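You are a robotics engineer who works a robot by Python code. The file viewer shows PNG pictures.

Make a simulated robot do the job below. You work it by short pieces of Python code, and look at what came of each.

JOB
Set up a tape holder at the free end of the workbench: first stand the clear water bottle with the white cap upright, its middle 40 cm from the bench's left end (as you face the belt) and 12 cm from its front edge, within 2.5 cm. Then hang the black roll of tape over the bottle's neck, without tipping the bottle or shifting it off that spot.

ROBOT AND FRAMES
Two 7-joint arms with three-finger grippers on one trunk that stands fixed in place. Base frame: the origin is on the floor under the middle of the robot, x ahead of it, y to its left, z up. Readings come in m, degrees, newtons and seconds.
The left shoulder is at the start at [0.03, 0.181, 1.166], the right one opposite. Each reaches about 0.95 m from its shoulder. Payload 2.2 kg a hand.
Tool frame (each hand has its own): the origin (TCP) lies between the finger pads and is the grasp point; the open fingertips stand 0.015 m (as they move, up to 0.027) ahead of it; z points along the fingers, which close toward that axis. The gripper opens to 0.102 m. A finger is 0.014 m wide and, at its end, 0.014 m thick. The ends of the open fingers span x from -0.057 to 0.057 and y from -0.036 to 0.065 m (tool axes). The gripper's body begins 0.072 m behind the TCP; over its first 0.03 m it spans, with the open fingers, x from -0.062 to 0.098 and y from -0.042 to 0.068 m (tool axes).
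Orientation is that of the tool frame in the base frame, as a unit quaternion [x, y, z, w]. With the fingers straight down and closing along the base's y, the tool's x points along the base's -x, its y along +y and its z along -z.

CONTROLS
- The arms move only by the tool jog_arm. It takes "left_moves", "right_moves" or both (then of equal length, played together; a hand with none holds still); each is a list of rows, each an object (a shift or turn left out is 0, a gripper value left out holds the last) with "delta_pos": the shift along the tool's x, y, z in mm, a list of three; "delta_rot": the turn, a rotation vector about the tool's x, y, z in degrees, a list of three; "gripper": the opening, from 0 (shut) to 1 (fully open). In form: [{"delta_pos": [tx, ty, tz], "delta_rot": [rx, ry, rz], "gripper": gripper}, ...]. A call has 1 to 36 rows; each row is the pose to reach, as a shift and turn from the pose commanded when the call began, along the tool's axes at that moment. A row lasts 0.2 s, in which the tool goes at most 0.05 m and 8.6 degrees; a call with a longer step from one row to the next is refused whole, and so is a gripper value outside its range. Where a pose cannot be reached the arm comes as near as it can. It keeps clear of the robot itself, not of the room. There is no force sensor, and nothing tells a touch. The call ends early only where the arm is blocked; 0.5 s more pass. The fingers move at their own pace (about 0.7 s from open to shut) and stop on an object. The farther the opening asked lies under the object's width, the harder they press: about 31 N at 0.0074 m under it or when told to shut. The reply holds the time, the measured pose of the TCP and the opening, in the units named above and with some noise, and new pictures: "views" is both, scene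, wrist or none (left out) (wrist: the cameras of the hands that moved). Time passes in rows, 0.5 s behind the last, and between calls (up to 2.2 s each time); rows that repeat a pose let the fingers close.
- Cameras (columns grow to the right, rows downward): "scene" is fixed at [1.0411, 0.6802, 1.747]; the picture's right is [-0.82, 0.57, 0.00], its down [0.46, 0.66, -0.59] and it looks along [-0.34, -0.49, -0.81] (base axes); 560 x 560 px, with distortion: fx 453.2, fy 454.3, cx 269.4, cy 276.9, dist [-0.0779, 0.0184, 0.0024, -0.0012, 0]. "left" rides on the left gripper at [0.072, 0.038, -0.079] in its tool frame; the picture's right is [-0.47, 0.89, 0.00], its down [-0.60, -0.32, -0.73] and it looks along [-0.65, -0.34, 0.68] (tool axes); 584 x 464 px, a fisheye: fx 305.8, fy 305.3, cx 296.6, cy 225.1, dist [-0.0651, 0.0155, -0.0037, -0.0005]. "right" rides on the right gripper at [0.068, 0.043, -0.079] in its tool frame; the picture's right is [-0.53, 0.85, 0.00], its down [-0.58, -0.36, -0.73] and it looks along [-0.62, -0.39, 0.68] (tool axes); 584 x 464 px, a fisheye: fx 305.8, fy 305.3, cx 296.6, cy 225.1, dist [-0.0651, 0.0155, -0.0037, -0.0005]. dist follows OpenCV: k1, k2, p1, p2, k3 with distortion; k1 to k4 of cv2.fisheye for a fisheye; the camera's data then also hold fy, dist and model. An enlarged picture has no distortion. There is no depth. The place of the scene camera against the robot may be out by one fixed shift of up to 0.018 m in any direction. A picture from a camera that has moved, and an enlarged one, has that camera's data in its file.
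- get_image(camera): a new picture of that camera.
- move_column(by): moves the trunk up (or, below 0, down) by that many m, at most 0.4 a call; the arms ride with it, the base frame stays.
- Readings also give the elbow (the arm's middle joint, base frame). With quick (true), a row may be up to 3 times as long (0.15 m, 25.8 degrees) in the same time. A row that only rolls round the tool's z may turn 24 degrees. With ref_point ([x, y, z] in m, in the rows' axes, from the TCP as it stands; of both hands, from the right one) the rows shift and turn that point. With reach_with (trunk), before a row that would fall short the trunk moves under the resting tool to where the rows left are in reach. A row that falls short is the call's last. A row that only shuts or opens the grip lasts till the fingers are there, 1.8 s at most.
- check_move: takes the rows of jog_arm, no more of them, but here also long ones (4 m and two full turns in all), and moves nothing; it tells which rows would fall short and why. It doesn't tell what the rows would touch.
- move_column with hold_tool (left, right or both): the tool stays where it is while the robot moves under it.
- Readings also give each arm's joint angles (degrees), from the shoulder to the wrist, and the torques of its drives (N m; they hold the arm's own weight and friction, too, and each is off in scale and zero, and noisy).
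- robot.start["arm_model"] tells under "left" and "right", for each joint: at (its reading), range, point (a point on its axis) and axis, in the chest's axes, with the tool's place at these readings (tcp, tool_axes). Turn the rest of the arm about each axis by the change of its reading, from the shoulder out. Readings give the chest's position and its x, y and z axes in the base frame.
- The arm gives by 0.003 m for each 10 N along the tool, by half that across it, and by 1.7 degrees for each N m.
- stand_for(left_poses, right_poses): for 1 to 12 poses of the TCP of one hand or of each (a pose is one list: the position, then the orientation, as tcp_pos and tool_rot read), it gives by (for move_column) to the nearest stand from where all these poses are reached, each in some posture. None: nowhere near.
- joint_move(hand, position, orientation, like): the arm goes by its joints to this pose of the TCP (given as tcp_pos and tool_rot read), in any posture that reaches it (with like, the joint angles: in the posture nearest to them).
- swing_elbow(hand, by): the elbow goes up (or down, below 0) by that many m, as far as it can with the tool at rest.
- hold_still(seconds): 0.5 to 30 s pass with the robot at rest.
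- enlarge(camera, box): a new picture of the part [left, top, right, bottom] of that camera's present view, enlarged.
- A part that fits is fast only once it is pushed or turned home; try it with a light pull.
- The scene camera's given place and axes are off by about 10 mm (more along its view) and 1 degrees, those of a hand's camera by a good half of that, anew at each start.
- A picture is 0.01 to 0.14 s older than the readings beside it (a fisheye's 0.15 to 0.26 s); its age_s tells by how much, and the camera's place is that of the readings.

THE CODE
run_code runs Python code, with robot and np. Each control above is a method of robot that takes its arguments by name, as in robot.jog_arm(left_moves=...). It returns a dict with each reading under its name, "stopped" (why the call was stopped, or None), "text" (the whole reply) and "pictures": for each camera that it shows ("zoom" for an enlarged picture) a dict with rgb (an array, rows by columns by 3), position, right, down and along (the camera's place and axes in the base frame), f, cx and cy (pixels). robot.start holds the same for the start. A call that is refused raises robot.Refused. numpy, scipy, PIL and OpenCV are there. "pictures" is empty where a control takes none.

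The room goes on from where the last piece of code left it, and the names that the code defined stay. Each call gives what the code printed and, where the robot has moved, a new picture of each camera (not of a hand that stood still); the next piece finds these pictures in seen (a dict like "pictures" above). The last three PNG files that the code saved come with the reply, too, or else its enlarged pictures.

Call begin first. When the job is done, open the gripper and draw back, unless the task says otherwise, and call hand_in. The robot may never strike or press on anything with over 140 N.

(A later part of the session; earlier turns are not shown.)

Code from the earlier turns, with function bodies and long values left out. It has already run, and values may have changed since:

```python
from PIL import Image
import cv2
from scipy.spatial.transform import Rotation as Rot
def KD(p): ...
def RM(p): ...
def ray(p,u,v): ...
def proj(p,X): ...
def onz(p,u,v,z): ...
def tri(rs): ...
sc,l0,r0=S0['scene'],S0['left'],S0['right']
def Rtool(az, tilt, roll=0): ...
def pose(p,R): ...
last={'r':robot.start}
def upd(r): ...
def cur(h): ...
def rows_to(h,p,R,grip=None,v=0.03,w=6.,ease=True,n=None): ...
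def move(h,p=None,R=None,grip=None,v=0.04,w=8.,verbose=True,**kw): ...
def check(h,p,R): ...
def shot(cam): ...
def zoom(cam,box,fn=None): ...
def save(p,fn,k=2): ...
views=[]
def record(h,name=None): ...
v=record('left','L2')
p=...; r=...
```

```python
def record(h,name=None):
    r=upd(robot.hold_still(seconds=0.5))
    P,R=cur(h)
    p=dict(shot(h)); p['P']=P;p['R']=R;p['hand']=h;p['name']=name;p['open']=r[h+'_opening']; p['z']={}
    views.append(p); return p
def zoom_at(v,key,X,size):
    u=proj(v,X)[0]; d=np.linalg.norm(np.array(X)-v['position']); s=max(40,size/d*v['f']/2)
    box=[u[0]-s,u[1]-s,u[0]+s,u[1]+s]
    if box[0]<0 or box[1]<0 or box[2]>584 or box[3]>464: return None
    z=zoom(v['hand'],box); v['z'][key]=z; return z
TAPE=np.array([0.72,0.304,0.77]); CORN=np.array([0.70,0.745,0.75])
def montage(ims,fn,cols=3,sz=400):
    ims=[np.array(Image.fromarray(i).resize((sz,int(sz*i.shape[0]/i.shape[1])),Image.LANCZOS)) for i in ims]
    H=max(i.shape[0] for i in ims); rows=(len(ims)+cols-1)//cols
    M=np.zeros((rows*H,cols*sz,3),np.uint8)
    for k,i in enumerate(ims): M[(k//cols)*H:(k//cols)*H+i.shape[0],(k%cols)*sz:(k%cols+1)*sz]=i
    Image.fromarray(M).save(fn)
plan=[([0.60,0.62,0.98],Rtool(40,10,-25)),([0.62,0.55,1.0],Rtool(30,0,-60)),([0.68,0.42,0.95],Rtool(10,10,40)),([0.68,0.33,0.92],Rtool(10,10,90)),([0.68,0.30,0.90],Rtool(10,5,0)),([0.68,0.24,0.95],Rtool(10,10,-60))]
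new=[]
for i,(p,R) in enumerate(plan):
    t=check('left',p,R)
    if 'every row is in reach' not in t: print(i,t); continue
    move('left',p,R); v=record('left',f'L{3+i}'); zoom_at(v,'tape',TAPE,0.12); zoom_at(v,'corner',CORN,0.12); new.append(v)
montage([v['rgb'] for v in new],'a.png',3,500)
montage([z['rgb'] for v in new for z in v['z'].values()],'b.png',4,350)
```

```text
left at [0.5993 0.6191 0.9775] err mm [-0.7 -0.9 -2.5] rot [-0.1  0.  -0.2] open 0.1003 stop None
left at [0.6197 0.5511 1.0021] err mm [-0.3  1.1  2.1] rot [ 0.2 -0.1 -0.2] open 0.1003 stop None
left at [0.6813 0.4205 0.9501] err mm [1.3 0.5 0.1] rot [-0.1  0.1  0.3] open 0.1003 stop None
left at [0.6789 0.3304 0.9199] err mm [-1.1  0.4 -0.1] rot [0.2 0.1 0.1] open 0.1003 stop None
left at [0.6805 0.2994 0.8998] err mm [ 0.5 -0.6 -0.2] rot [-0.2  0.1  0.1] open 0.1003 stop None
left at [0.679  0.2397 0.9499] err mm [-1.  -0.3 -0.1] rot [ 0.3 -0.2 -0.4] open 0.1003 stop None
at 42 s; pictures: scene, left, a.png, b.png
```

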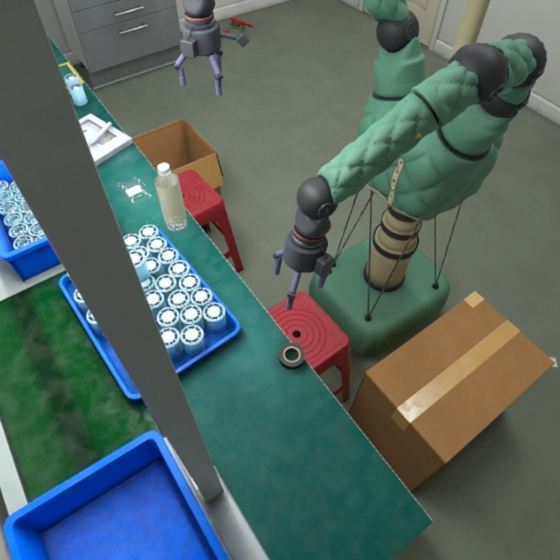

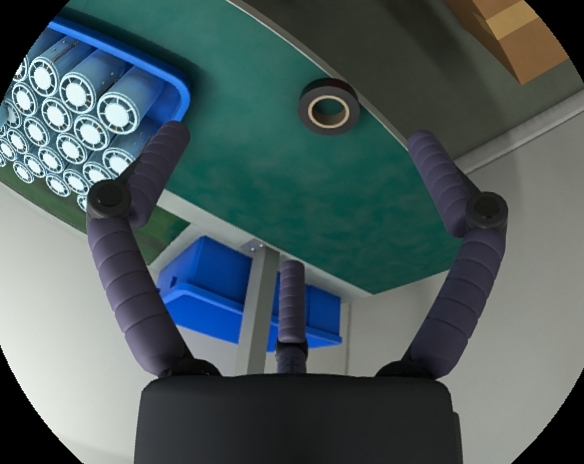

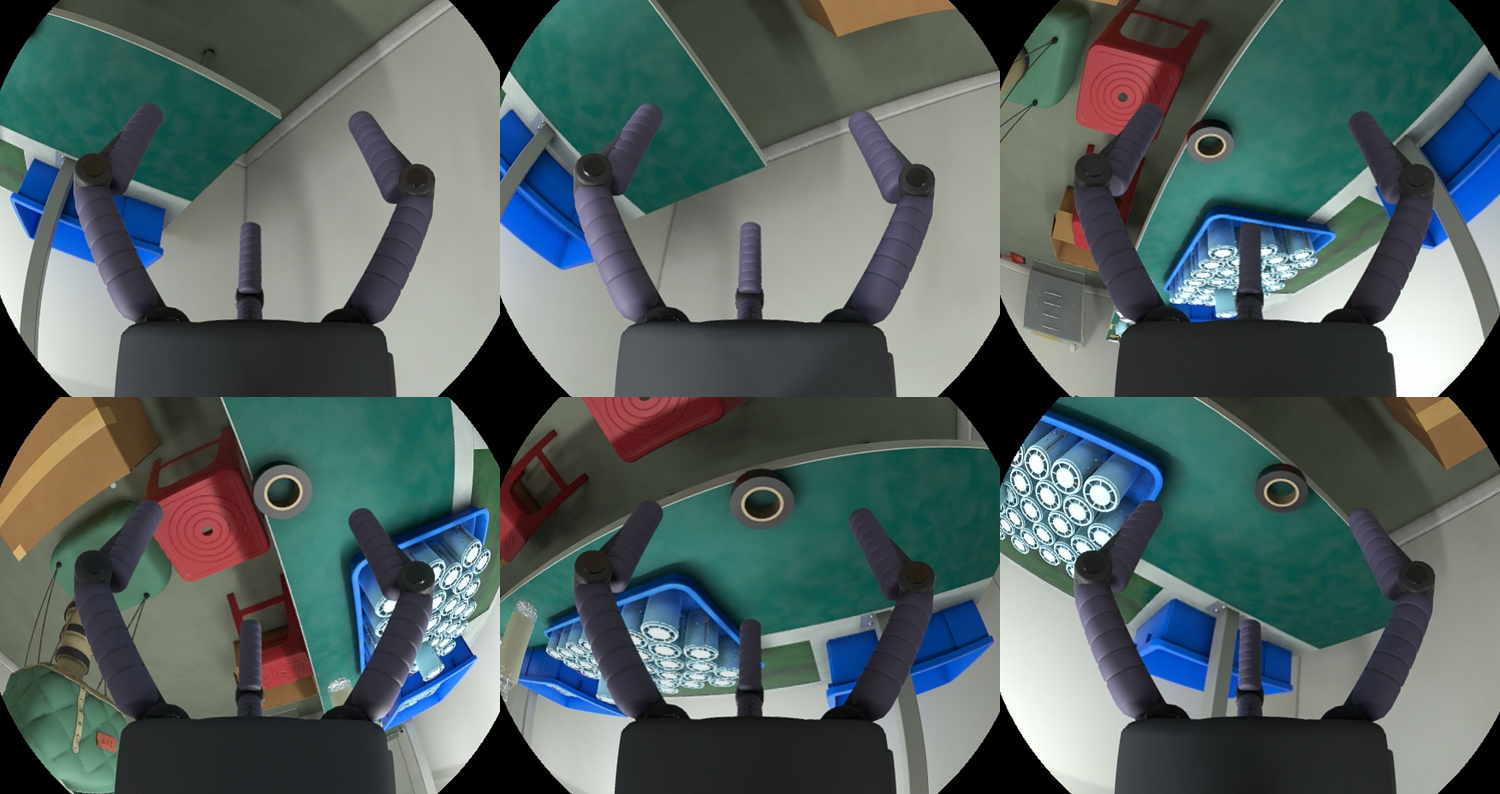

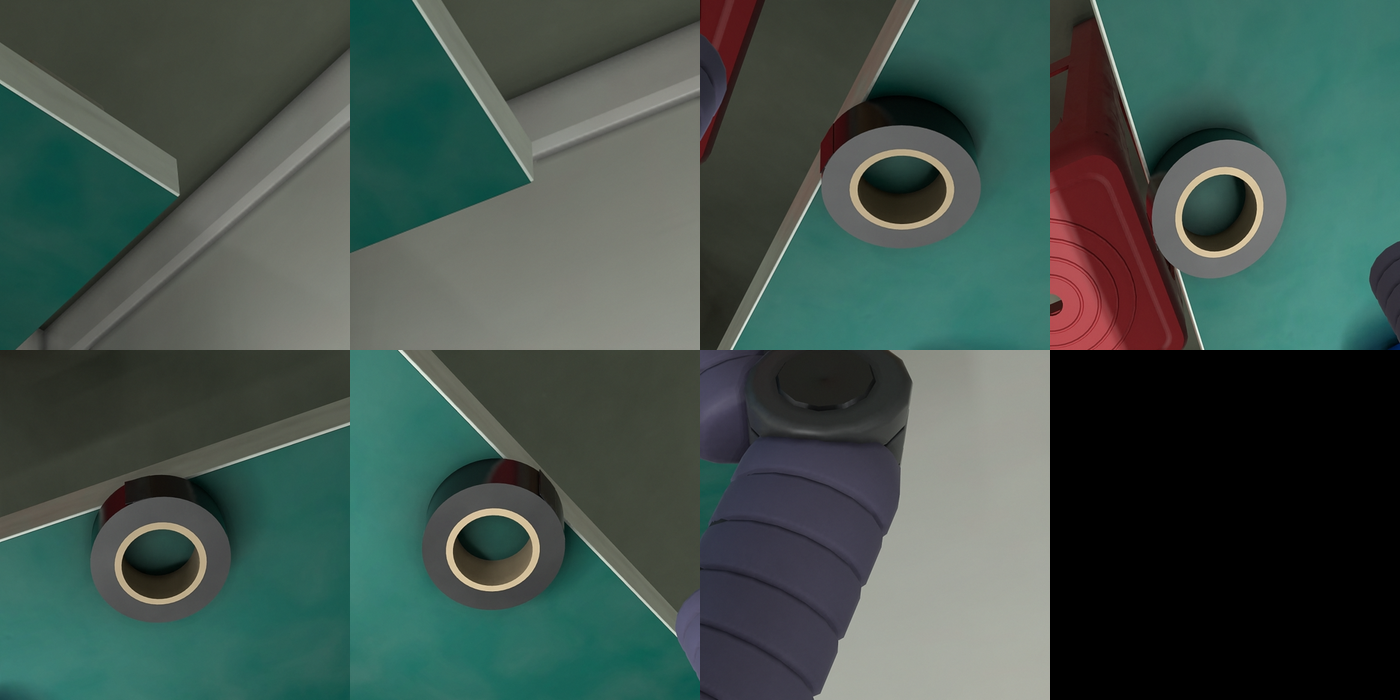

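```python
from scipy.optimize import least_squares
from scipy import ndimage as ndi
def camrays(p,uv):
    uv=np.atleast_2d(np.array(uv,float)); K,D=KD(p)
    xd=(uv[:,0]-K[0,2])/K[0,0]; yd=(uv[:,1]-K[1,2])/K[1,1]
    if p.get('model')=='fisheye':
        rd=np.maximum(np.hypot(xd,yd),1e-9); th=rd.copy()
        for _ in range(20):
            th-=(th*(1+D[0]*th**2+D[1]*th**4+D[2]*th**6+D[3]*th**8)-rd)/(1+3*D[0]*th**2+5*D[1]*th**4+7*D[2]*th**6+9*D[3]*th**8)
        d=np.c_[np.sin(th)*xd/rd,np.sin(th)*yd/rd,np.cos(th)]
    elif p.get('model')=='radial':
        n=cv2.undistortPoints(uv[:,None,:],K,D)[:,0]; d=np.c_[n,np.ones(len(n))]
    else: d=np.c_[xd,yd,np.ones(len(xd))]
    return d/np.linalg.norm(d,axis=1)[:,None]
def core_contours(z):
    a=z['rgb'].astype(float); a=ndi.gaussian_filter(a,(0.7,0.7,0))
    m=((a[...,0]>150)&(a[...,0]-a[...,2]>25)&(a[...,1]>0.75*a[...,0])).astype(np.uint8)
    cs,h=cv2.findContours(m,cv2.RETR_CCOMP,cv2.CHAIN_APPROX_NONE)
    i=int(np.argmax([cv2.contourArea(c) for c in cs])); ch=[k for k in range(len(cs)) if h[0,k,3]==i]
    k=max(ch,key=lambda k:cv2.contourArea(cs[k]))
    return cs[i][:,0].astype(float),cs[k][:,0].astype(float)
def edgepts(v,Xs,inward,W=8):
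    # green -> other transition near projected points
    a=v['rgb'].astype(float); g=(a[...,1]-a[...,0])/(a[...,1]+a[...,0]+1); out=[]
    for X in Xs:
        u=proj(v,X)[0]; t=np.cross(inward,[0,0,1]); ut=proj(v,X+0.002*t)[0]-u; ui=proj(v,X+0.002*np.array(inward))[0]-u
        n=np.array([-ut[1],ut[0]]); n/=np.linalg.norm(n); n*=np.sign(n@ui)
        s=np.arange(W,-W,-0.25); q=u+s[:,None]*n
        if q.min()<1 or q[:,0].max()>582 or q[:,1].max()>462 or np.hypot(*(u-[296,225]))>290: continue
        gg=ndi.map_coordinates(g,[q[:,1],q[:,0]],order=1); br=ndi.map_coordinates(a[...,1],[q[:,1],q[:,0]],order=1)
        if gg[:6].min()<0.28 or gg[-6:].max()>0.12 or br[-6:].min()<35: continue
        k=np.argmax(gg<0.55*gg[:6].mean()); out.append(q[k])
    return np.array(out).reshape(-1,2)
obs=[]
for v in views:
    o={'v':v}
    o['front']=edgepts(v,[np.array([0.70,y,0.75]) for y in np.arange(-0.1,0.73,0.015) if abs(y-0.304)>0.06],[1,0,0])
    o['end']=edgepts(v,[np.array([x,0.745,0.75]) for x in np.arange(0.72,0.98,0.015)],[0,-1,0])
    if 'tape' in v['z']:
        co,ci=core_contours(v['z']['tape']); o['co']=camrays(v['z']['tape'],co[::max(1,len(co)//30)]); o['ci']=camrays(v['z']['tape'],ci[::max(1,len(ci)//30)])
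    o['fr']=camrays(v,o['front']) if len(o['front']) else np.zeros((0,3)); o['er']=camrays(v,o['end']) if len(o['end']) else np.zeros((0,3))
    print(v['name'],len(o['front']),len(o['end']),'co' in o); obs.append(o)
# nominal mount as mean of reported
tn=np.mean([v['R'].T@(v['position']-v['P']) for v in views],0); Rn=Rot.from_matrix([v['R'].T@RM(v) for v in views]).mean().as_matrix()
print(tn,Rn)
def toolpose(v,tn=tn,Rn=Rn):
    R2=RM(v)@Rn.T; R=Rot.from_matrix([v['R'],R2]).mean().as_matrix(); P=(v['P']+v['position']-R@tn)/2
    return P,R
def resid(x,show=False):
    t=tn+x[:3]; Rc=Rn@Rot.from_rotvec(x[3:6]).as_matrix(); c=x[6:9]; ro,ri=x[9:11]; x0,sl,zb,y0=x[11:15]
    res=[x[:3]/0.005,x[3:6]/0.01]
    for k,o in enumerate(obs):
        P,R=toolpose(o['v']); e=x[15+6*k:21+6*k]; res+= [e[:3]/0.0008,e[3:]/0.002]
        R=Rot.from_rotvec(e[3:]).as_matrix()@R; C=P+e[:3]+R@t; M=R@Rc
        for key,p0,dr in (('fr',[x0,0.35,zb],[sl,1,0]),('er',[0.7,y0,zb],[1,-sl,0])):
            if len(o[key]):
                n=np.cross(np.array(p0)-C,dr); n/=np.linalg.norm(n); r=(o[key]@M.T)@n*305/0.7; res.append(r)
                if show: print(o['v']['name'],key,np.round([r.mean(),r.std()],2))
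        for key,rr in (('co',ro),('ci',ri)):
            if key in o:
                d=o[key]@M.T; X=C+d*((c[2]-C[2])/d[:,2])[:,None]; r=(np.linalg.norm(X[:,:2]-c[:2],axis=1)-rr)/0.0003; res.append(r)
                if show: print(o['v']['name'],key,np.round([r.mean(),r.std()],2))
    return np.concatenate(res)
x0=np.r_[np.zeros(6),TAPE,0.02,0.017,0.70,0,0.75,0.745,np.zeros(6*len(obs))]
sol=least_squares(resid,x0,loss='soft_l1',x_scale=0.001); x=sol.x
resid(x,True); print('dt',x[:3],'drot',np.degrees(x[3:6]),'tape',x[6:11],'edge x0,slope,z,y0',x[11:15])
print('sd',np.sqrt(np.diag(np.linalg.inv(sol.jac.T@sol.jac)))[:15])
```

```text
Traceback (most recent call last):
  File "code9", line 40, in <module>
    if 'tape' in v['z']:
                 ~^^^^^
KeyError: 'z'
at 42 s; pictures: none, as the robot has not moved
```

```python
obs=[]
for v in views:
    v.setdefault('z',{})
    o={'v':v}
    o['front']=edgepts(v,[np.array([0.70,y,0.75]) for y in np.arange(-0.1,0.73,0.015) if abs(y-0.304)>0.06],[1,0,0])
    o['end']=edgepts(v,[np.array([x,0.745,0.75]) for x in np.arange(0.72,0.98,0.015)],[0,-1,0])
    if 'tape' in v['z']:
        co,ci=core_contours(v['z']['tape']); o['co']=camrays(v['z']['tape'],co[::max(1,len(co)//30)]); o['ci']=camrays(v['z']['tape'],ci[::max(1,len(ci)//30)])
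    o['fr']=camrays(v,o['front']) if len(o['front']) else np.zeros((0,3)); o['er']=camrays(v,o['end']) if len(o['end']) else np.zeros((0,3))
    print(v['name'],len(o['front']),len(o['end']),'co' in o); obs.append(o)
tn=np.mean([v['R'].T@(v['position']-v['P']) for v in views],0); Rn=Rot.from_matrix([v['R'].T@RM(v) for v in views]).mean().as_matrix()
print(tn,Rn)
def toolpose(v,tn=tn,Rn=Rn):
    R2=RM(v)@Rn.T; R=Rot.from_matrix([v['R'],R2]).mean().as_matrix(); P=(v['P']+v['position']-R@tn)/2
    return P,R
def resid(x,show=False):
    t=tn+x[:3]; Rc=Rn@Rot.from_rotvec(x[3:6]).as_matrix(); c=x[6:9]; ro,ri=x[9:11]; x0,sl,zb,y0=x[11:15]
    res=[x[:3]/0.005,x[3:6]/0.01]
    for k,o in enumerate(obs):
        P,R=toolpose(o['v']); e=x[15+6*k:21+6*k]; res+= [e[:3]/0.0008,e[3:]/0.002]
        R=Rot.from_rotvec(e[3:]).as_matrix()@R; C=P+e[:3]+R@t; M=R@Rc
        for key,p0,dr in (('fr',[x0,0.35,zb],[sl,1,0]),('er',[0.7,y0,zb],[1,-sl,0])):
            if len(o[key]):
                n=np.cross(np.array(p0)-C,dr); n/=np.linalg.norm(n); r=(o[key]@M.T)@n*305/0.7; res.append(r)
                if show: print(o['v']['name'],key,np.round([r.mean(),r.std()],2))
        for key,rr in (('co',ro),('ci',ri)):
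            if key in o:
                d=o[key]@M.T; X=C+d*((c[2]-C[2])/d[:,2])[:,None]; r=(np.linalg.norm(X[:,:2]-c[:2],axis=1)-rr)/0.0003; res.append(r)
                if show: print(o['v']['name'],key,np.round([r.mean(),r.std()],2))
    return np.concatenate(res)
x0=np.r_[np.zeros(6),TAPE,0.02,0.017,0.70,0,0.75,0.745,np.zeros(6*len(obs))]
sol=least_squares(resid,x0,loss='soft_l1',x_scale=0.001); x=sol.x
resid(x,True); print('dt',x[:3],'drot',np.degrees(x[3:6]),'tape',x[6:11],'edge x0,slope,z,y0',x[11:15])
print('sd',np.sqrt(np.diag(np.linalg.inv(sol.jac.T@sol.jac)))[:15])
```

```text
L0 44 18 False
L1 28 5 False
L2 28 16 False
L3 21 18 False
L4 20 18 False
L5 27 0 True
L6 12 0 True
L7 26 0 True
L8 9 13 True
[ 0.0718  0.0382 -0.078 ] [[-0.465  -0.6043 -0.647 ]
 [ 0.8853 -0.3177 -0.3395]
 [-0.0004 -0.7307  0.6827]]
L0 fr [0.13 0.88]
L0 er [0.02 0.25]
L1 fr [0.14 1.04]
L1 er [-0.12  0.28]
L2 fr [0.01 0.25]
L2 er [0.16 0.97]
L3 fr [0.01 0.28]
L3 er [-0.05  0.71]
L4 fr [0.02 0.35]
L4 er [0.04 0.2 ]
L5 fr [-0.11  0.42]
L5 co [-0.16  0.28]
L5 ci [0.12 0.34]
L6 fr [0.04 0.27]
L6 co [0.24 0.27]
L6 ci [-0.14  0.22]
L7 fr [0.01 0.21]
L7 co [-0.24  0.31]
L7 ci [0.2 0.3]
L8 fr [1.05 1.34]
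L8 er [0.11 0.51]
L8 co [0.16 0.28]
L8 ci [-0.17  0.26]
dt [ 0.0063  0.0031 -0.004 ] drot [-0.2572 -0.1226 -0.0855] tape [0.7254 0.2996 0.7625 0.0202 0.0175] edge x0,slope,z,y0 [0.702  0.001  0.7432 0.7489]
sd [0.0008 0.0011 0.0043 0.0019 0.0034 0.0023 0.0008 0.0006 0.0044 0.0001
 0.0001 0.0008 0.003  0.0044 0.0014]
at 42 s; pictures: none, as the robot has not moved
```

```python
move('left',[0.62,0.30,1.0],Rtool(0,10,0))
CAP=np.array([0.745,-0.24,0.97]); BOT=np.array([0.745,-0.24,0.86]); BASE=np.array([0.745,-0.24,0.76])
plan=[([0.66,-0.26,1.08],Rtool(0,10,0)),([0.70,-0.16,1.08],Rtool(0,10,60)),([0.68,-0.36,1.08],Rtool(0,10,-70)),([0.58,-0.32,0.98],Rtool(0,30,-32))]
new=[]
for i,(p,R) in enumerate(plan):
    t=check('right',p,R)
    if 'every row is in reach' not in t: print(i,t); continue
    move('right',p,R); v=record('right',f'R{i}'); zoom_at(v,'cap',CAP,0.07); zoom_at(v,'bottle',BOT,0.24); new.append(v)
montage([v['rgb'] for v in new],'a.png',2,584)
montage([z['rgb'] for v in new for z in v['z'].values()],'b.png',4,400)
```

```text
left at [0.6211 0.2989 0.999 ] err mm [ 1.1 -1.1 -1. ] rot [-0.2 -0.1  0.2] open 0.1003 stop None
right at [ 0.6609 -0.2596  1.0815] err mm [0.9 0.4 1.5] rot [-0.1 -0.2  0.1] open 0.0995 stop None
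right at [ 0.6982 -0.1602  1.0803] err mm [-1.8 -0.2  0.3] rot [-0.1 -0.   0. ] open 0.0995 stop None
right at [ 0.6807 -0.36    1.0792] err mm [ 0.7  0.  -0.8] rot [ 0.3  0.1 -0.2] open 0.0995 stop None
right at [ 0.579  -0.3205  0.9779] err mm [-1.  -0.5 -2.1] rot [-0.1 -0.2 -0.2] open 0.0995 stop None
at 60 s; pictures: scene, right, left, a.png, b.png
```

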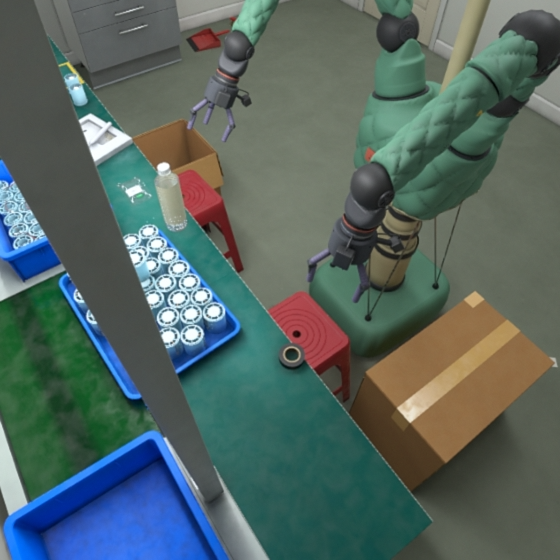

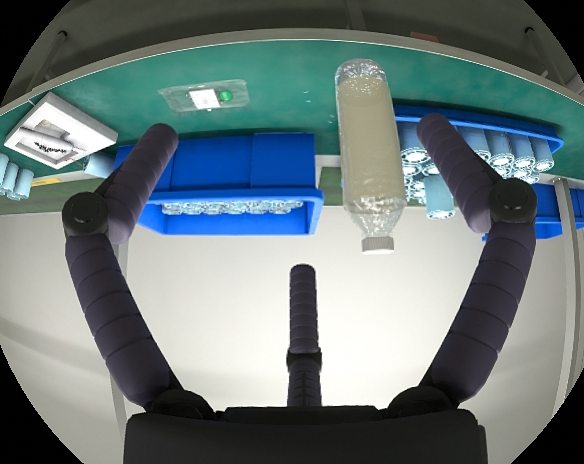

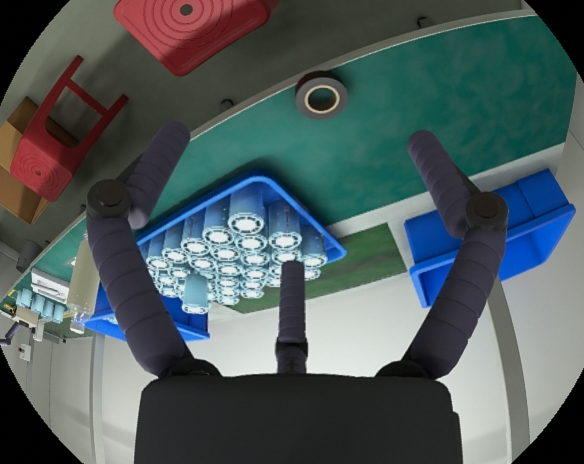

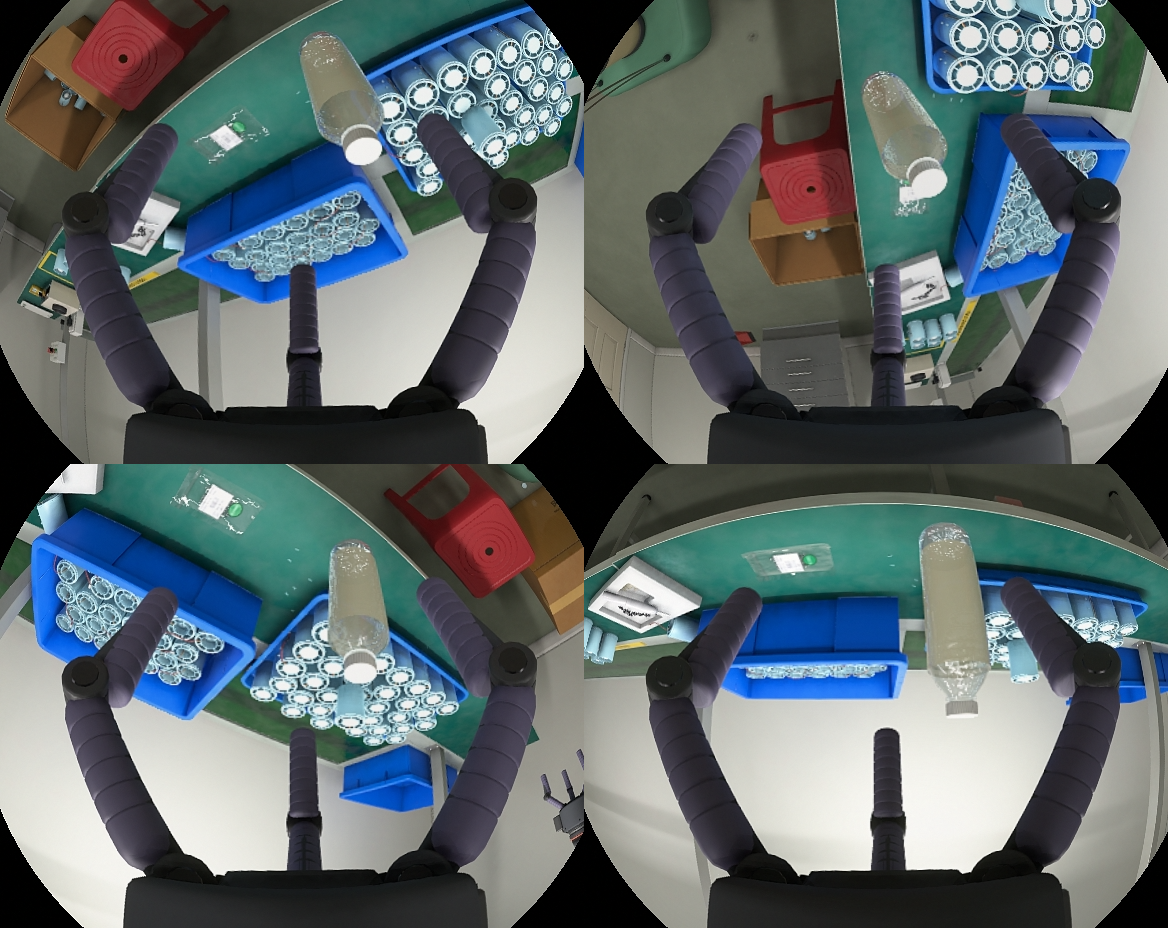

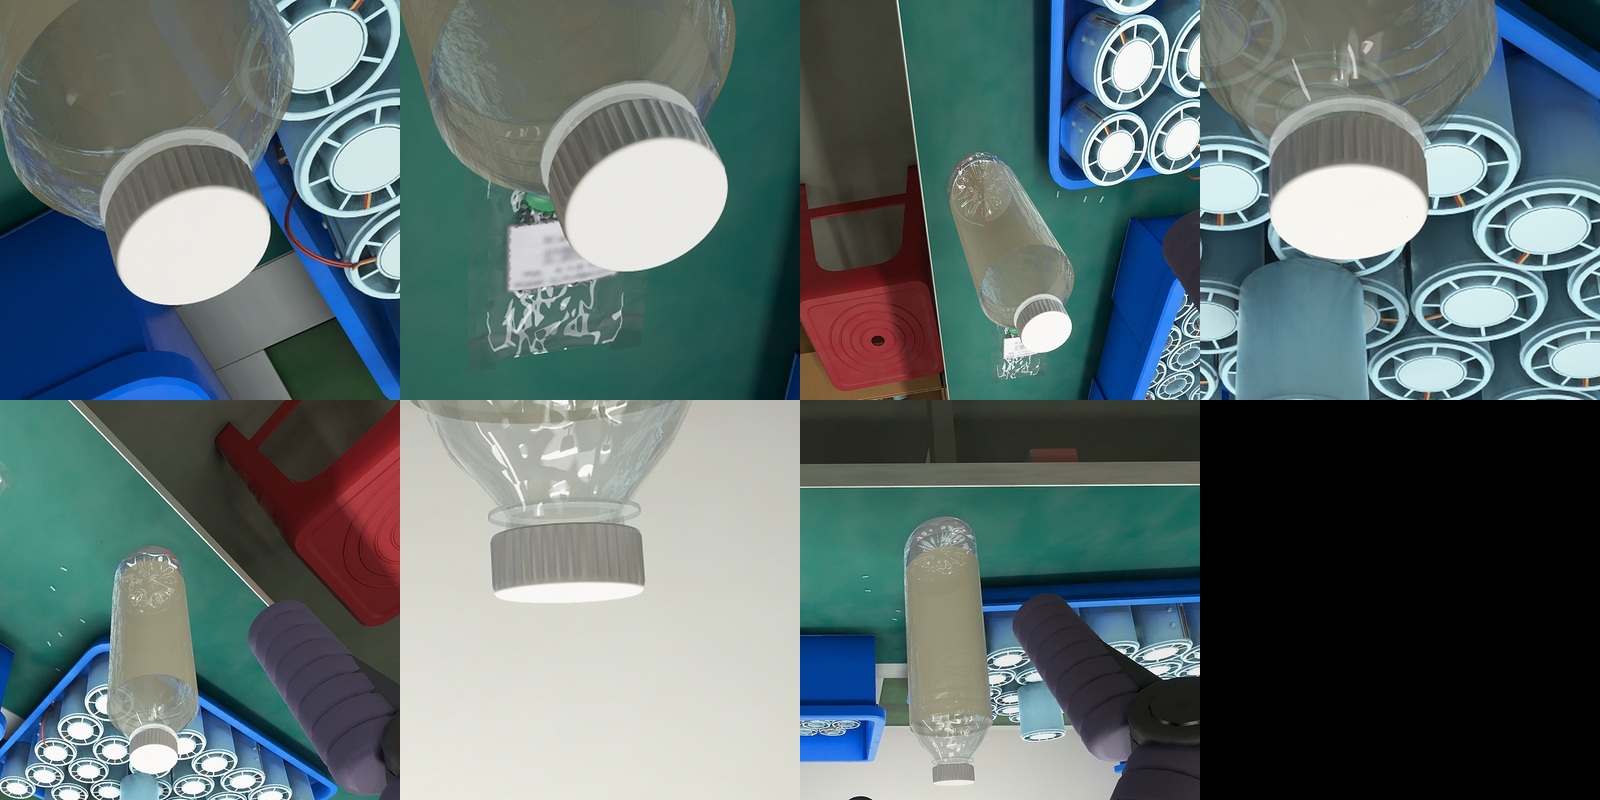

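```python
def cap_contour(z,X):
    a=ndi.gaussian_filter(z['rgb'].astype(float),(0.7,0.7,0))
    u=proj(z,X)[0]
    m=((a.min(2)>222)&(a[...,0]>=a[...,2]-2)).astype(np.uint8)
    m=cv2.morphologyEx(m,cv2.MORPH_OPEN,np.ones((7,7),np.uint8))
    cs,_=cv2.findContours(m,cv2.RETR_EXTERNAL,cv2.CHAIN_APPROX_NONE)
    c=max(cs,key=cv2.contourArea); return c[:,0].astype(float)
for v in views:
    if v['hand']=='right':
        o={'v':v}
        o['front']=edgepts(v,[np.array([0.702,y,0.745]) for y in np.arange(-0.7,0.2,0.015)],[1,0,0],W=10)
        o['fr']=camrays(v,o['front']) if len(o['front']) else np.zeros((0,3)); o['er']=np.zeros((0,3))
        if v['name']!='R3':
            c=cap_contour(v['z']['cap'],CAP); o['cap']=camrays(v['z']['cap'],c[::max(1,len(c)//30)])
        print(v['name'],len(o['fr'])); obs.append(o)
NOM={}
for h in('left','right'):
    vs=[v for v in views if v['hand']==h]
    NOM[h]=(np.mean([v['R'].T@(v['position']-v['P']) for v in vs],0),Rot.from_matrix([v['R'].T@RM(v) for v in vs]).mean().as_matrix())
def toolpose(v):
    tn,Rn=NOM[v['hand']]
    R2=RM(v)@Rn.T; R=Rot.from_matrix([v['R'],R2]).mean().as_matrix(); P=(v['P']+v['position']-R@tn)/2
    return P,R
NP=25
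def resid(x,show=False):
    c=x[12:15]; ro,ri=x[15:17]; x0,sl,zb,y0=x[17:21]; cc=x[21:24]; rc=x[24]
    res=[x[:3]/0.005,x[3:6]/0.01,x[6:9]/0.005,x[9:12]/0.01]
    for k,o in enumerate(obs):
        h=o['v']['hand']; j=0 if h=='left' else 6
        t=NOM[h][0]+x[j:j+3]; Rc=NOM[h][1]@Rot.from_rotvec(x[j+3:j+6]).as_matrix()
        if 'tp' not in o: o['tp']=toolpose(o['v'])
        P,R=o['tp']; e=x[NP+6*k:NP+6+6*k]; res+= [e[:3]/0.0008,e[3:]/0.002]
        R=Rot.from_rotvec(e[3:]).as_matrix()@R; C=P+e[:3]+R@t; M=R@Rc
        for key,p0,dr in (('fr',[x0,0.35,zb],[sl,1,0]),('er',[0.7,y0,zb],[1,-sl,0])):
            if len(o[key]):
                n=np.cross(np.array(p0)-C,dr); n/=np.linalg.norm(n); r=(o[key]@M.T)@n*305/0.7; res.append(r)
                if show: print(o['v']['name'],key,np.round([r.mean(),r.std()],2),end='; ')
        for key,c_,rr in (('co',c,ro),('ci',c,ri),('cap',cc,rc)):
            if key in o:
                d=o[key]@M.T; X=C+d*((c_[2]-C[2])/d[:,2])[:,None]; r=(np.linalg.norm(X[:,:2]-c_[:2],axis=1)-rr)/0.0003; res.append(r)
                if show: print(o['v']['name'],key,np.round([r.mean(),r.std()],2),end='; ')
    return np.concatenate(res)
CAL={}
def solve():
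    global x
    for o in obs: o.pop('tp',None)
    x0=np.r_[np.zeros(12),0.7254,0.2996,0.7625,0.02,0.017,0.702,0,0.745,0.749,CAP,0.015,np.zeros(6*len(obs))]
    sol=least_squares(resid,x0,loss='soft_l1',x_scale=0.001); x=sol.x
    resid(x,True); print('\nL',x[:3],np.degrees(x[3:6]),'R',x[6:9],np.degrees(x[9:12]),'\ntape',x[12:17],'edge x0,slope,z,y0',x[17:21],'cap',x[21:25])
    print('sd',np.sqrt(np.diag(np.linalg.inv(sol.jac.T@sol.jac)))[:NP])
    for h,j in(('left',0),('right',6)): CAL[h]=(NOM[h][0]+x[j:j+3],NOM[h][1]@Rot.from_rotvec(x[j+3:j+6]).as_matrix())
solve()
def fix(v,z=None,use_ba=True):
    P,R=toolpose(v)
    if use_ba:
        for k,o in enumerate(obs):
            if o['v'] is v:
                e=x[NP+6*k:NP+6+6*k]; P=P+e[:3]; R=Rot.from_rotvec(e[3:]).as_matrix()@R
    t,Rc=CAL[v['hand']]; M=R@Rc
    q=dict(v if z is None else z); q['position']=P+R@t; q['right'],q['down'],q['along']=M.T; q['P']=P;q['R']=R
    return q
V={v['name']:v for v in views}
def circle(c,r,n=72,R=np.eye(3)):
    a=np.linspace(0,2*np.pi,n); return np.array(c)+(np.c_[r*np.cos(a),r*np.sin(a),0*a])@R.T
def draw(p,curves,k=2,col=(255,0,0),img=None):
    if img is None: img=np.ascontiguousarray(np.array(Image.fromarray(p['rgb']).resize((int(p['rgb'].shape[1]*k),int(p['rgb'].shape[0]*k)),Image.LANCZOS)))
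    for c in curves:
        u=(proj(p,c)+0.5)*k-0.5
        if len(u)==1: cv2.drawMarker(img,tuple(int(round(a)) for a in u[0]),col,cv2.MARKER_CROSS,10,1)
        else: cv2.polylines(img,[np.round(np.clip(u,-1e4,1e4)*16).astype(np.int32)],False,col,1,cv2.LINE_AA,4)
    return img
cc=x[21:24]
q=fix(V['R3'],V['R3']['z']['bottle']); Image.fromarray(draw(q,[circle([cc[0],cc[1],z],0.03) for z in (0.75,0.8,0.85,0.9,0.93)]+[circle(cc,x[24])])).save('a.png')
q=fix(V['R3'],V['R3']['z']['cap']); Image.fromarray(draw(q,[circle(cc,x[24]),circle(cc-[0,0,0.012],0.015),circle(cc-[0,0,0.02],0.015)])).save('b.png')
```

```text
R0 15
R1 28
R2 16
R3 49
L0 fr [0.13 0.88]; L0 er [0.02 0.25]; L1 fr [0.14 1.04]; L1 er [-0.11  0.28]; L2 fr [0.01 0.25]; L2 er [0.16 0.97]; L3 fr [0.01 0.28]; L3 er [-0.05  0.71]; L4 fr [0.02 0.35]; L4 er [0.04 0.2 ]; L5 fr [-0.12  0.42]; L5 co [-0.16  0.27]; L5 ci [0.12 0.34]; L6 fr [0.03 0.27]; L6 co [0.24 0.27]; L6 ci [-0.14  0.22]; L7 fr [0.   0.22]; L7 co [-0.24  0.31]; L7 ci [0.19 0.3 ]; L8 fr [1.03 1.34]; L8 er [0.12 0.51]; L8 co [0.17 0.29]; L8 ci [-0.16  0.26]; R0 fr [-0.01  0.25]; R0 cap [-0.13  0.23]; R1 fr [0.01 0.3 ]; R1 cap [0.07 0.3 ]; R2 fr [0.02 0.24]; R2 cap [0.08 0.33]; R3 fr [0.01 0.3 ]; 
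L [ 0.0062  0.003  -0.0046] [-0.2594 -0.0863 -0.1076] R [ 0.0039 -0.0011  0.0004] [-0.5265  0.2979  0.242 ] 
tape [0.7254 0.2996 0.7634 0.0202 0.0175] edge x0,slope,z,y0 [0.702  0.0003 0.7441 0.7488] cap [ 0.7555 -0.2425  0.9688  0.0151]
sd [0.0008 0.0011 0.0029 0.0019 0.0027 0.0019 0.0026 0.0014 0.0044 0.0045
 0.0027 0.002  0.0006 0.0006 0.0029 0.0001 0.0001 0.0006 0.0019 0.0028
 0.0013 0.0009 0.0008 0.0039 0.0002]
at 60 s; pictures: a.png, b.png
```

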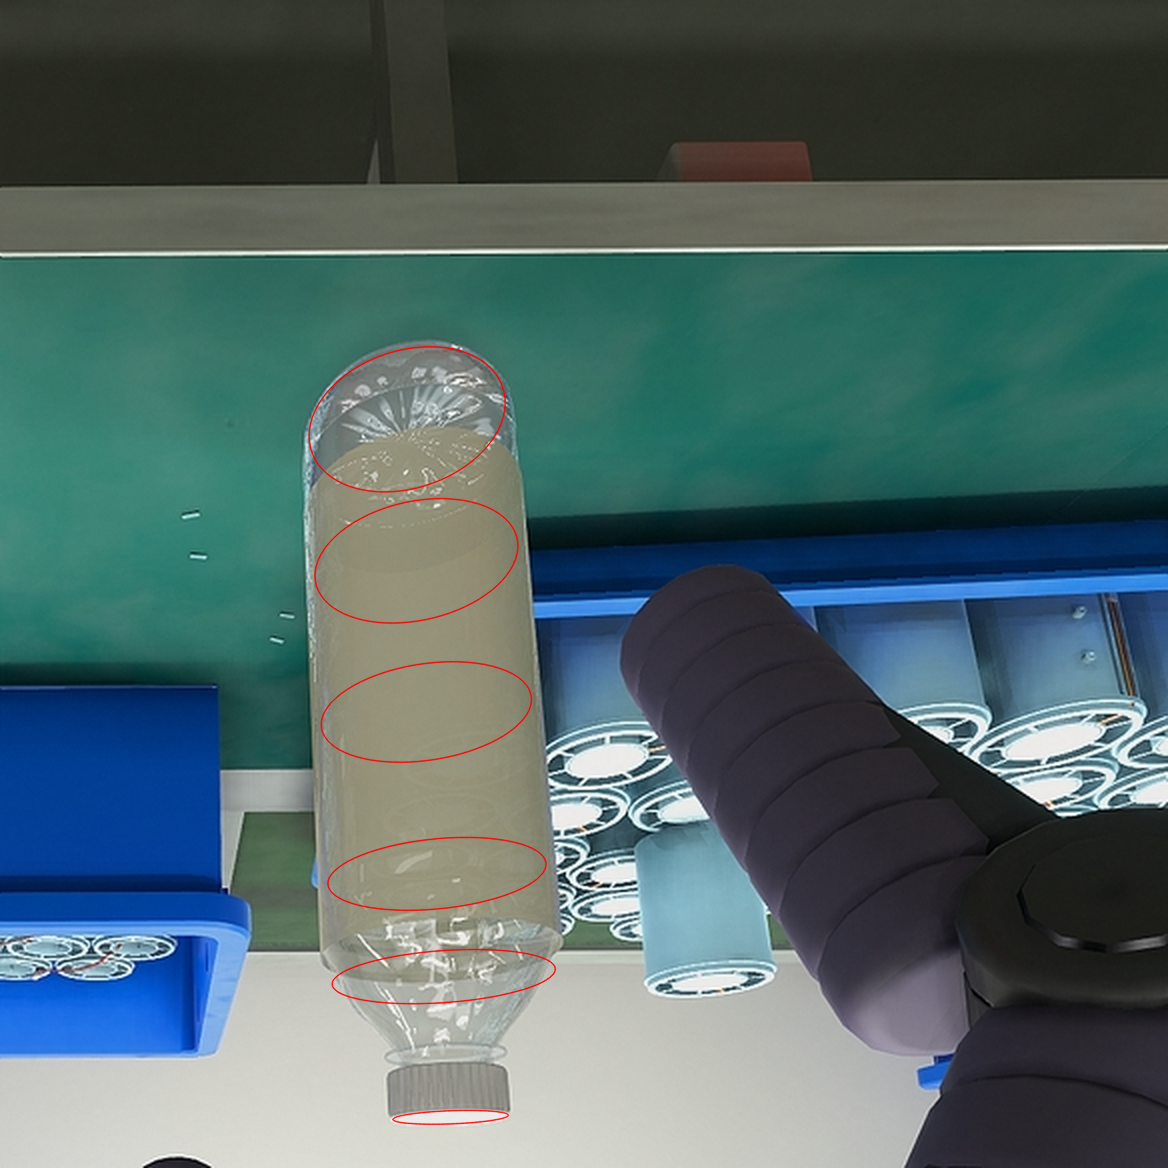

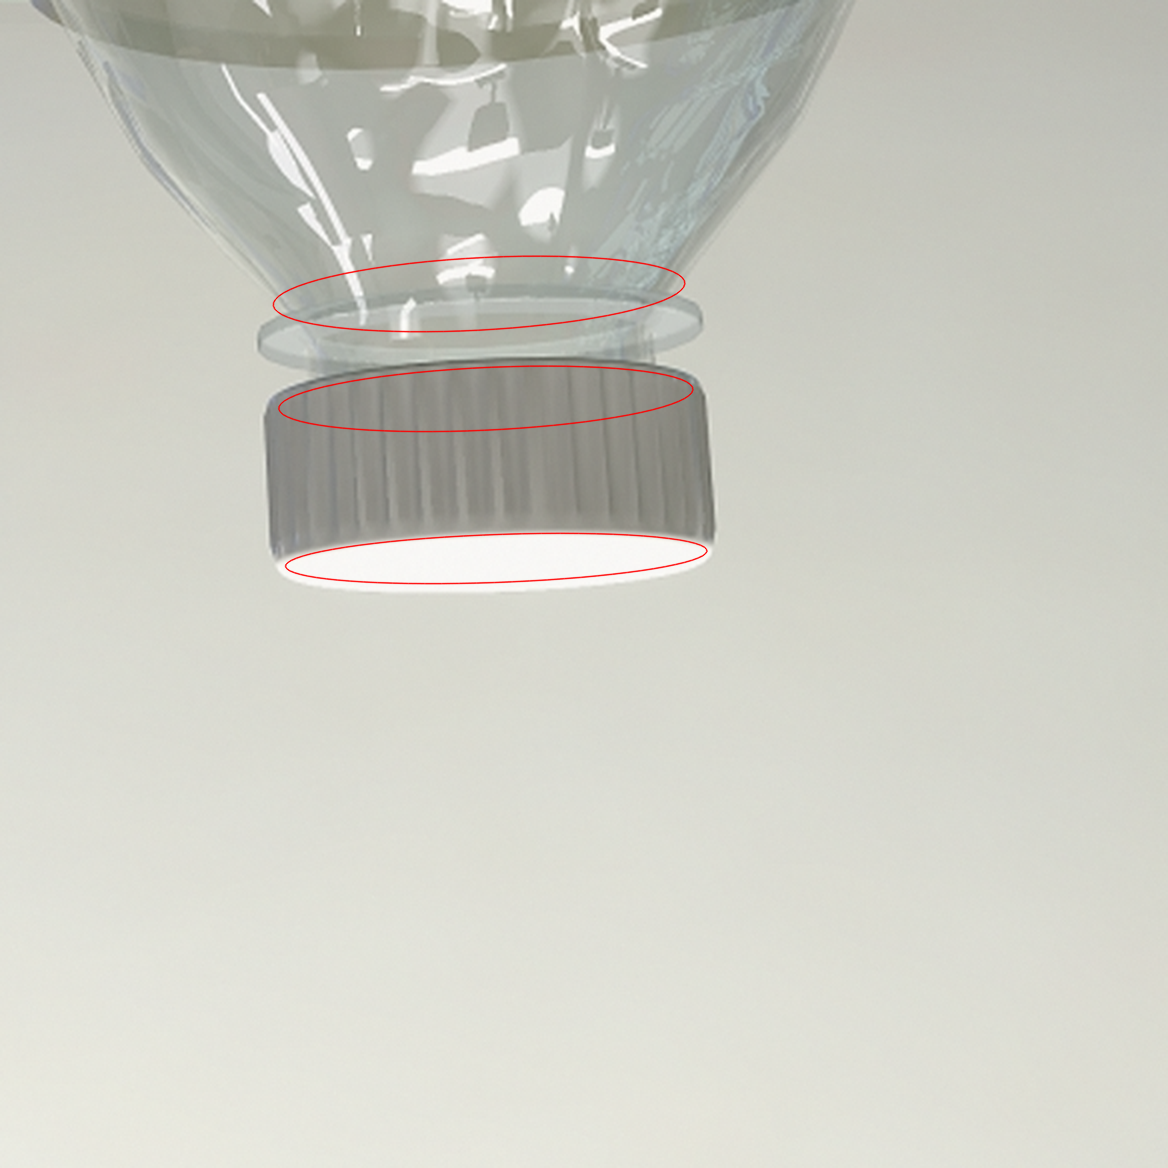

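```python
q0,q1,q2=fix(V['R0']),fix(V['R1']),fix(V['R2'])
print('fan corner',tri([ray(q0,393,106),ray(q1,968-584,74)]))
print('tray rim corner',onz(q1,930-584,88,0.78),onz(q0,367,74,0.78),onz(q2,322,596-464,0.78))
BXY=np.array([0.7555,-0.2425]); GOAL=np.array([0.820,0.349])
def side_pose(xy,az,z,back=0.,off=0.0135):
    f=np.array([np.cos(np.radians(az)),np.sin(np.radians(az)),0]); l=np.array([-f[1],f[0],0])
    return np.r_[xy,z]-back*f-off*l,Rtool(az,90,120)
print(robot.stand_for(left_poses=[pose(*side_pose(BXY,-20,0.85,0.12)),pose(*side_pose(BXY,-20,0.85)),pose(*side_pose(BXY,-20,0.95)),pose(*side_pose(GOAL,10,0.85)),pose(*side_pose(GOAL,10,0.95))])['text'])
print(check('left',[0.62,0.15,0.95],Rtool(0,90,120)))
print(check('left',[0.62,0.15,0.95],Rtool(0,60,120)))
print(check('right',[0.55,-0.50,1.08],Rtool(-10,10,-70)))
print(last['r']['text'])
```

```text
fan corner (array([ 0.8502, -0.1945,  0.8197]), [0.0027016263756034736, 0.0027016263756034086])
tray rim corner [ 0.8164 -0.2318  0.78  ] [ 0.8071 -0.2039  0.78  ] [ 0.8257 -0.2391  0.78  ]
by: -0.2
left hand would fall short: row 15, 16, 17 (row 15: joint 5 at its end (1 is at the shoulder); short by 0.009 m and 7.0 degrees; another posture of the arm reaches the last pose; with reach_with the robot looks for a place from which the rows are in reach)
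every row is in reach
every row is in reach
time: 60.3
left_tcp_pos: [0.6212, 0.2985, 0.9991]
left_tool_rot: [-0.002, 0.996, -0.002, 0.088]
left_opening: 0.1003
left_joint angles: [9.4, 25.7, 23.1, 75.7, -25.6, 44.4, 5.6]
left_joint torques: [-8.36, -19.17, -14.39, -8.76, -0.13, -0.25, 0.19]
left_elbow: [0.2723, 0.3098, 1.4002]
right_tcp_pos: [0.5788, -0.3204, 0.9779]
right_tool_rot: [-0.265, 0.928, -0.073, 0.25]
right_opening: 0.0995
right_joint angles: [16.3, 6.8, 39.6, 90.6, -46.9, 11.4, -10.0]
right_joint torques: [-6.49, -15.08, -15.45, -4.71, 0.21, -0.84, -0.13]
right_elbow: [0.2049, -0.327, 1.4162]
trunk travel left (down, up): [-0.25, 0.29]
chest position: [0.0037, 0.0002, 1.164]
chest axes: [[1.0, 0.0, -0.0032], [0.0, 1.0, 0.0001], [0.0032, -0.0001, 1.0]]
at 60 s; pictures: scene
```

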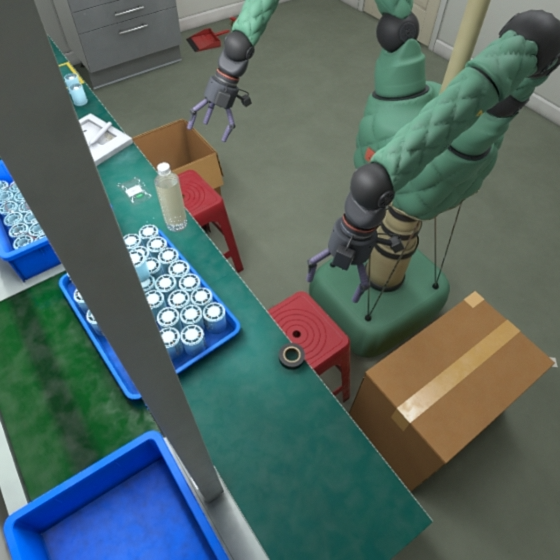

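```python
AM=robot.start['arm_model']
def fk(h,q,chest=np.array([0.0035,0,1.164]),pts=False):
    m=AM[h]; R=np.eye(3); t=np.zeros(3); P=[]
    for i in range(7):
        a=np.array(m['axis'][i]); a/=np.linalg.norm(a); p=np.array(m['point'][i]); P.append(R@p+t)
        Ri=Rot.from_rotvec(a*np.radians(q[i]-m['at'][i])).as_matrix()
        t=R@(p-Ri@p)+t; R=R@Ri
    Cx=np.array([[1,0,-0.0035],[0,1,0],[0.0035,0,1]]).T
    p=Cx@(R@np.array(m['tcp'])+t)+chest; Rt=Cx@R@np.array(m['tool_axes']).T
    if pts: return p,Rt,np.array(P)@Cx.T+chest
    return p,Rt
def ik(h,p,R,q0,dz=0.,wq=1e-4):
    rg=np.array(AM[h]['range']); ch=np.array([0.0035,0,1.164+dz])
    def f(q):
        pp,RR=fk(h,q,ch); return np.r_[(pp-p)*10,Rot.from_matrix(RR@R.T).as_rotvec(),wq*(q-q0)]
    s=least_squares(f,np.clip(q0,rg[:,0]+.1,rg[:,1]-.1),bounds=(rg[:,0],rg[:,1]))
    return s.x,np.linalg.norm(s.fun[:6])
print(fk('left',last['r']['left_joint angles'])[0],cur('left')[0])
for dz in (0,-0.1,-0.2):
    q=np.array([0,40,50,60,0,-50,120.]); print('dz',dz)
    for nm,(p,R) in [('mid',side_pose([0.62,0.1],-5,0.98)),('pre',side_pose(BXY,-20,0.85,0.12)),('grasp',side_pose(BXY,-20,0.85)),('lift',side_pose(BXY,-20,0.90)),('back',side_pose([0.70,-0.2],-20,0.90)),('mid',side_pose([0.70,0.1],-5,0.90)),('above',side_pose(GOAL,10,0.90)),('goal',side_pose(GOAL,10,0.85)),('ret',side_pose(GOAL,10,0.85,0.12))]:
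        q,e=ik('left',p,R,q,dz); print(nm,np.round(q),round(e,4),fk('left',q,np.array([0.0035,0,1.164+dz]),True)[2][3])
```

```text
[0.6163 0.2996 1.0025] [0.6212 0.2985 0.9991]
dz 0
mid [-13.  -5.  95.  54.  48. -38. 172.] 0.5928 [0.1967 0.1948 1.3174]
pre [-34.  62.  81.   2.  52. -40. 172.] 0.4923 [0.2366 0.0225 1.1357]
grasp [-30. 100.  30.   2.  51. -35. 172.] 0.3618 [ 0.2923 -0.0253  1.0476]
lift [-31.  84.  45.   2.  52. -32. 172.] 0.3408 [ 0.293  -0.0121  1.098 ]
back [-31.  62.  74.   2.  51. -35. 172.] 0.4202 [0.2602 0.0263 1.1466]
mid [ -9.  28.  95.  16.  46. -36. 172.] 0.5656 [0.2512 0.1604 1.2067]
above [ 12.  51.  66.   2.  45. -20. 172.] 0.4541 [0.3171 0.24   1.1421]
goal [ 13.  61.  59.   2.  45. -22. 172.] 0.4912 [0.3287 0.2364 1.1097]
ret [ 12.  33.  95.   2.  44. -30. 172.] 0.5904 [0.2504 0.2302 1.1589]
dz -0.1
mid [-16. -20.  95.  61.  50. -34. 172.] 0.4579 [0.1503 0.2137 1.2541]
pre [-36.  42.  94.   2.  54. -37. 172.] 0.393 [0.2151 0.0486 1.0906]
grasp [-32.  74.  53.   2.  52. -31. 172.] 0.3075 [ 0.2892 -0.002   1.034 ]
lift [-33.  66.  59.   2.  53. -30. 172.] 0.2669 [0.284  0.0071 1.0638]
back [-33.  45.  85.   2.  53. -31. 172.] 0.3236 [0.2419 0.0476 1.0986]
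mid [-11.   8.  95.  31.  48. -32. 172.] 0.4858 [0.2262 0.1818 1.1774]
above [ 11.  35.  76.   2.  47. -17. 172.] 0.3638 [0.2929 0.2442 1.0942]
goal [ 12.  43.  72.   2.  46. -19. 172.] 0.4112 [0.3049 0.2425 1.07  ]
ret [ 10.  11.  95.  22.  46. -28. 172.] 0.5378 [0.232  0.2467 1.1423]
dz -0.2
mid [-18. -32.  95.  62.  51. -30. 172.] 0.3035 [0.1099 0.2285 1.1716]
pre [-38.  29.  95.   9.  56. -38. 172.] 0.3087 [0.2054 0.0591 1.0395]
grasp [-33.  59.  64.   2.  53. -28. 172.] 0.2211 [0.2783 0.0154 0.9894]
lift [-34.  53.  66.   2.  53. -27. 172.] 0.1714 [0.273  0.0227 1.0118]
back [-34.  32.  90.   2.  53. -28. 172.] 0.2115 [0.2251 0.0652 1.0371]
mid [-13.  -6.  95.  38.  49. -28. 172.] 0.3717 [0.1939 0.1972 1.1202]
above [  9.  23.  81.   2.  48. -14. 172.] 0.2591 [0.272  0.2467 1.0341]
goal [ 10.  29.  80.   2.  47. -16. 172.] 0.3128 [0.2817 0.2455 1.0154]
ret [  8.  -5.  95.  32.  47. -24. 172.] 0.4405 [0.1994 0.2535 1.0962]
at 60 s; pictures: none, as the robot has not moved
```

```python
for dz in (0,-0.1,-0.2):
    q=np.array([0,40,50,60,0,-50,-120.]); print('dz',dz)
    for nm,(p,R) in [('mid',side_pose([0.62,0.1],-5,0.98)),('pre',side_pose(BXY,-20,0.85,0.12)),('grasp',side_pose(BXY,-20,0.85)),('lift',side_pose(BXY,-20,0.90)),('back',side_pose([0.70,-0.2],-20,0.90)),('mid',side_pose([0.70,0.1],-5,0.90)),('above',side_pose(GOAL,10,0.90)),('goal',side_pose(GOAL,10,0.85)),('ret',side_pose(GOAL,10,0.85,0.12))]:
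        q,e=ik('left',p,R,q,dz); print(nm,np.round(q),round(e,4),fk('left',q,np.array([0.0035,0,1.164+dz]),True)[2][3])
```

```text
dz 0
mid [  -1.   24.   66.   80.   -4.  -78. -139.] 0.0 [0.2925 0.2223 1.2927]
pre [ -26.   74.   47.   46.    7.  -70. -141.] 0.0 [0.3194 0.0234 1.1411]
grasp [ -24.   99.   20.   26.    7.  -49. -143.] 0.0 [0.3297 0.0007 1.0661]
lift [ -26.   88.   26.   34.    9.  -51. -144.] 0.0 [0.339  0.0052 1.1211]
back [ -24.   73.   38.   49.    6.  -63. -141.] 0.0 [0.3395 0.0325 1.1704]
mid [   3.   51.   47.   69.   -8.  -75. -138.] 0.0 [0.3552 0.2136 1.2099]
above [  19.   64.   28.   48.  -12.  -55. -132.] 0.0 [0.3637 0.3027 1.1575]
goal [  21.   74.   25.   42.  -14.  -55. -131.] 0.0 [0.3649 0.2962 1.1087]
ret [  24.   56.   40.   64.  -15.  -74. -135.] 0.0 [0.338  0.324  1.1641]
dz -0.1
mid [  -6.   10.   60.   92.    2.  -70. -141.] 0.0 [0.2501 0.2301 1.2729]
pre [ -30.   57.   49.   59.   11.  -68. -142.] 0.0 [0.3133 0.0337 1.1329]
grasp [ -27.   78.   30.   39.   11.  -50. -145.] 0.0 [0.3397 0.0105 1.0673]
lift [ -29.   71.   31.   43.   13.  -49. -146.] 0.0 [0.3375 0.0162 1.11  ]
back [ -28.   57.   41.   58.   10.  -60. -143.] 0.0 [0.3268 0.0453 1.1548]
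mid [  -2.   35.   48.   78.   -3.  -70. -139.] 0.0 [0.3275 0.219  1.196 ]
above [  16.   49.   32.   57.   -9.  -52. -134.] 0.0 [0.3482 0.3074 1.1424]
goal [  18.   56.   31.   53.  -10.  -54. -133.] 0.0 [0.3571 0.3058 1.1014]
ret [  20.   39.   44.   74.  -11.  -71. -135.] 0.0 [0.3187 0.3246 1.1546]
dz -0.2
mid [ -12.   -0.   52.   99.    8.  -60. -144.] 0.0 [0.1956 0.2421 1.2336]
pre [ -33.   43.   48.   68.   16.  -64. -144.] 0.0 [0.2931 0.0507 1.1129]
grasp [ -30.   64.   32.   48.   16.  -48. -148.] 0.0 [0.3323 0.0225 1.0489]
lift [ -32.   59.   31.   51.   18.  -45. -150.] 0.0 [0.3247 0.0293 1.0834]
back [ -31.   45.   40.   65.   15.  -54. -147.] 0.0 [0.305  0.0617 1.1271]
mid [  -6.   23.   45.   86.    2.  -63. -141.] 0.0 [0.2878 0.226  1.1702]
above [  13.   37.   31.   64.   -5.  -46. -136.] 0.0 [0.3236 0.3072 1.1143]
goal [  15.   43.   31.   61.   -7.  -49. -135.] 0.0 [0.3372 0.308  1.0805]
ret [  16.   25.   42.   84.   -7.  -65. -136.] 0.0 [0.2857 0.3206 1.1354]
at 60 s; pictures: none, as the robot has not moved
```

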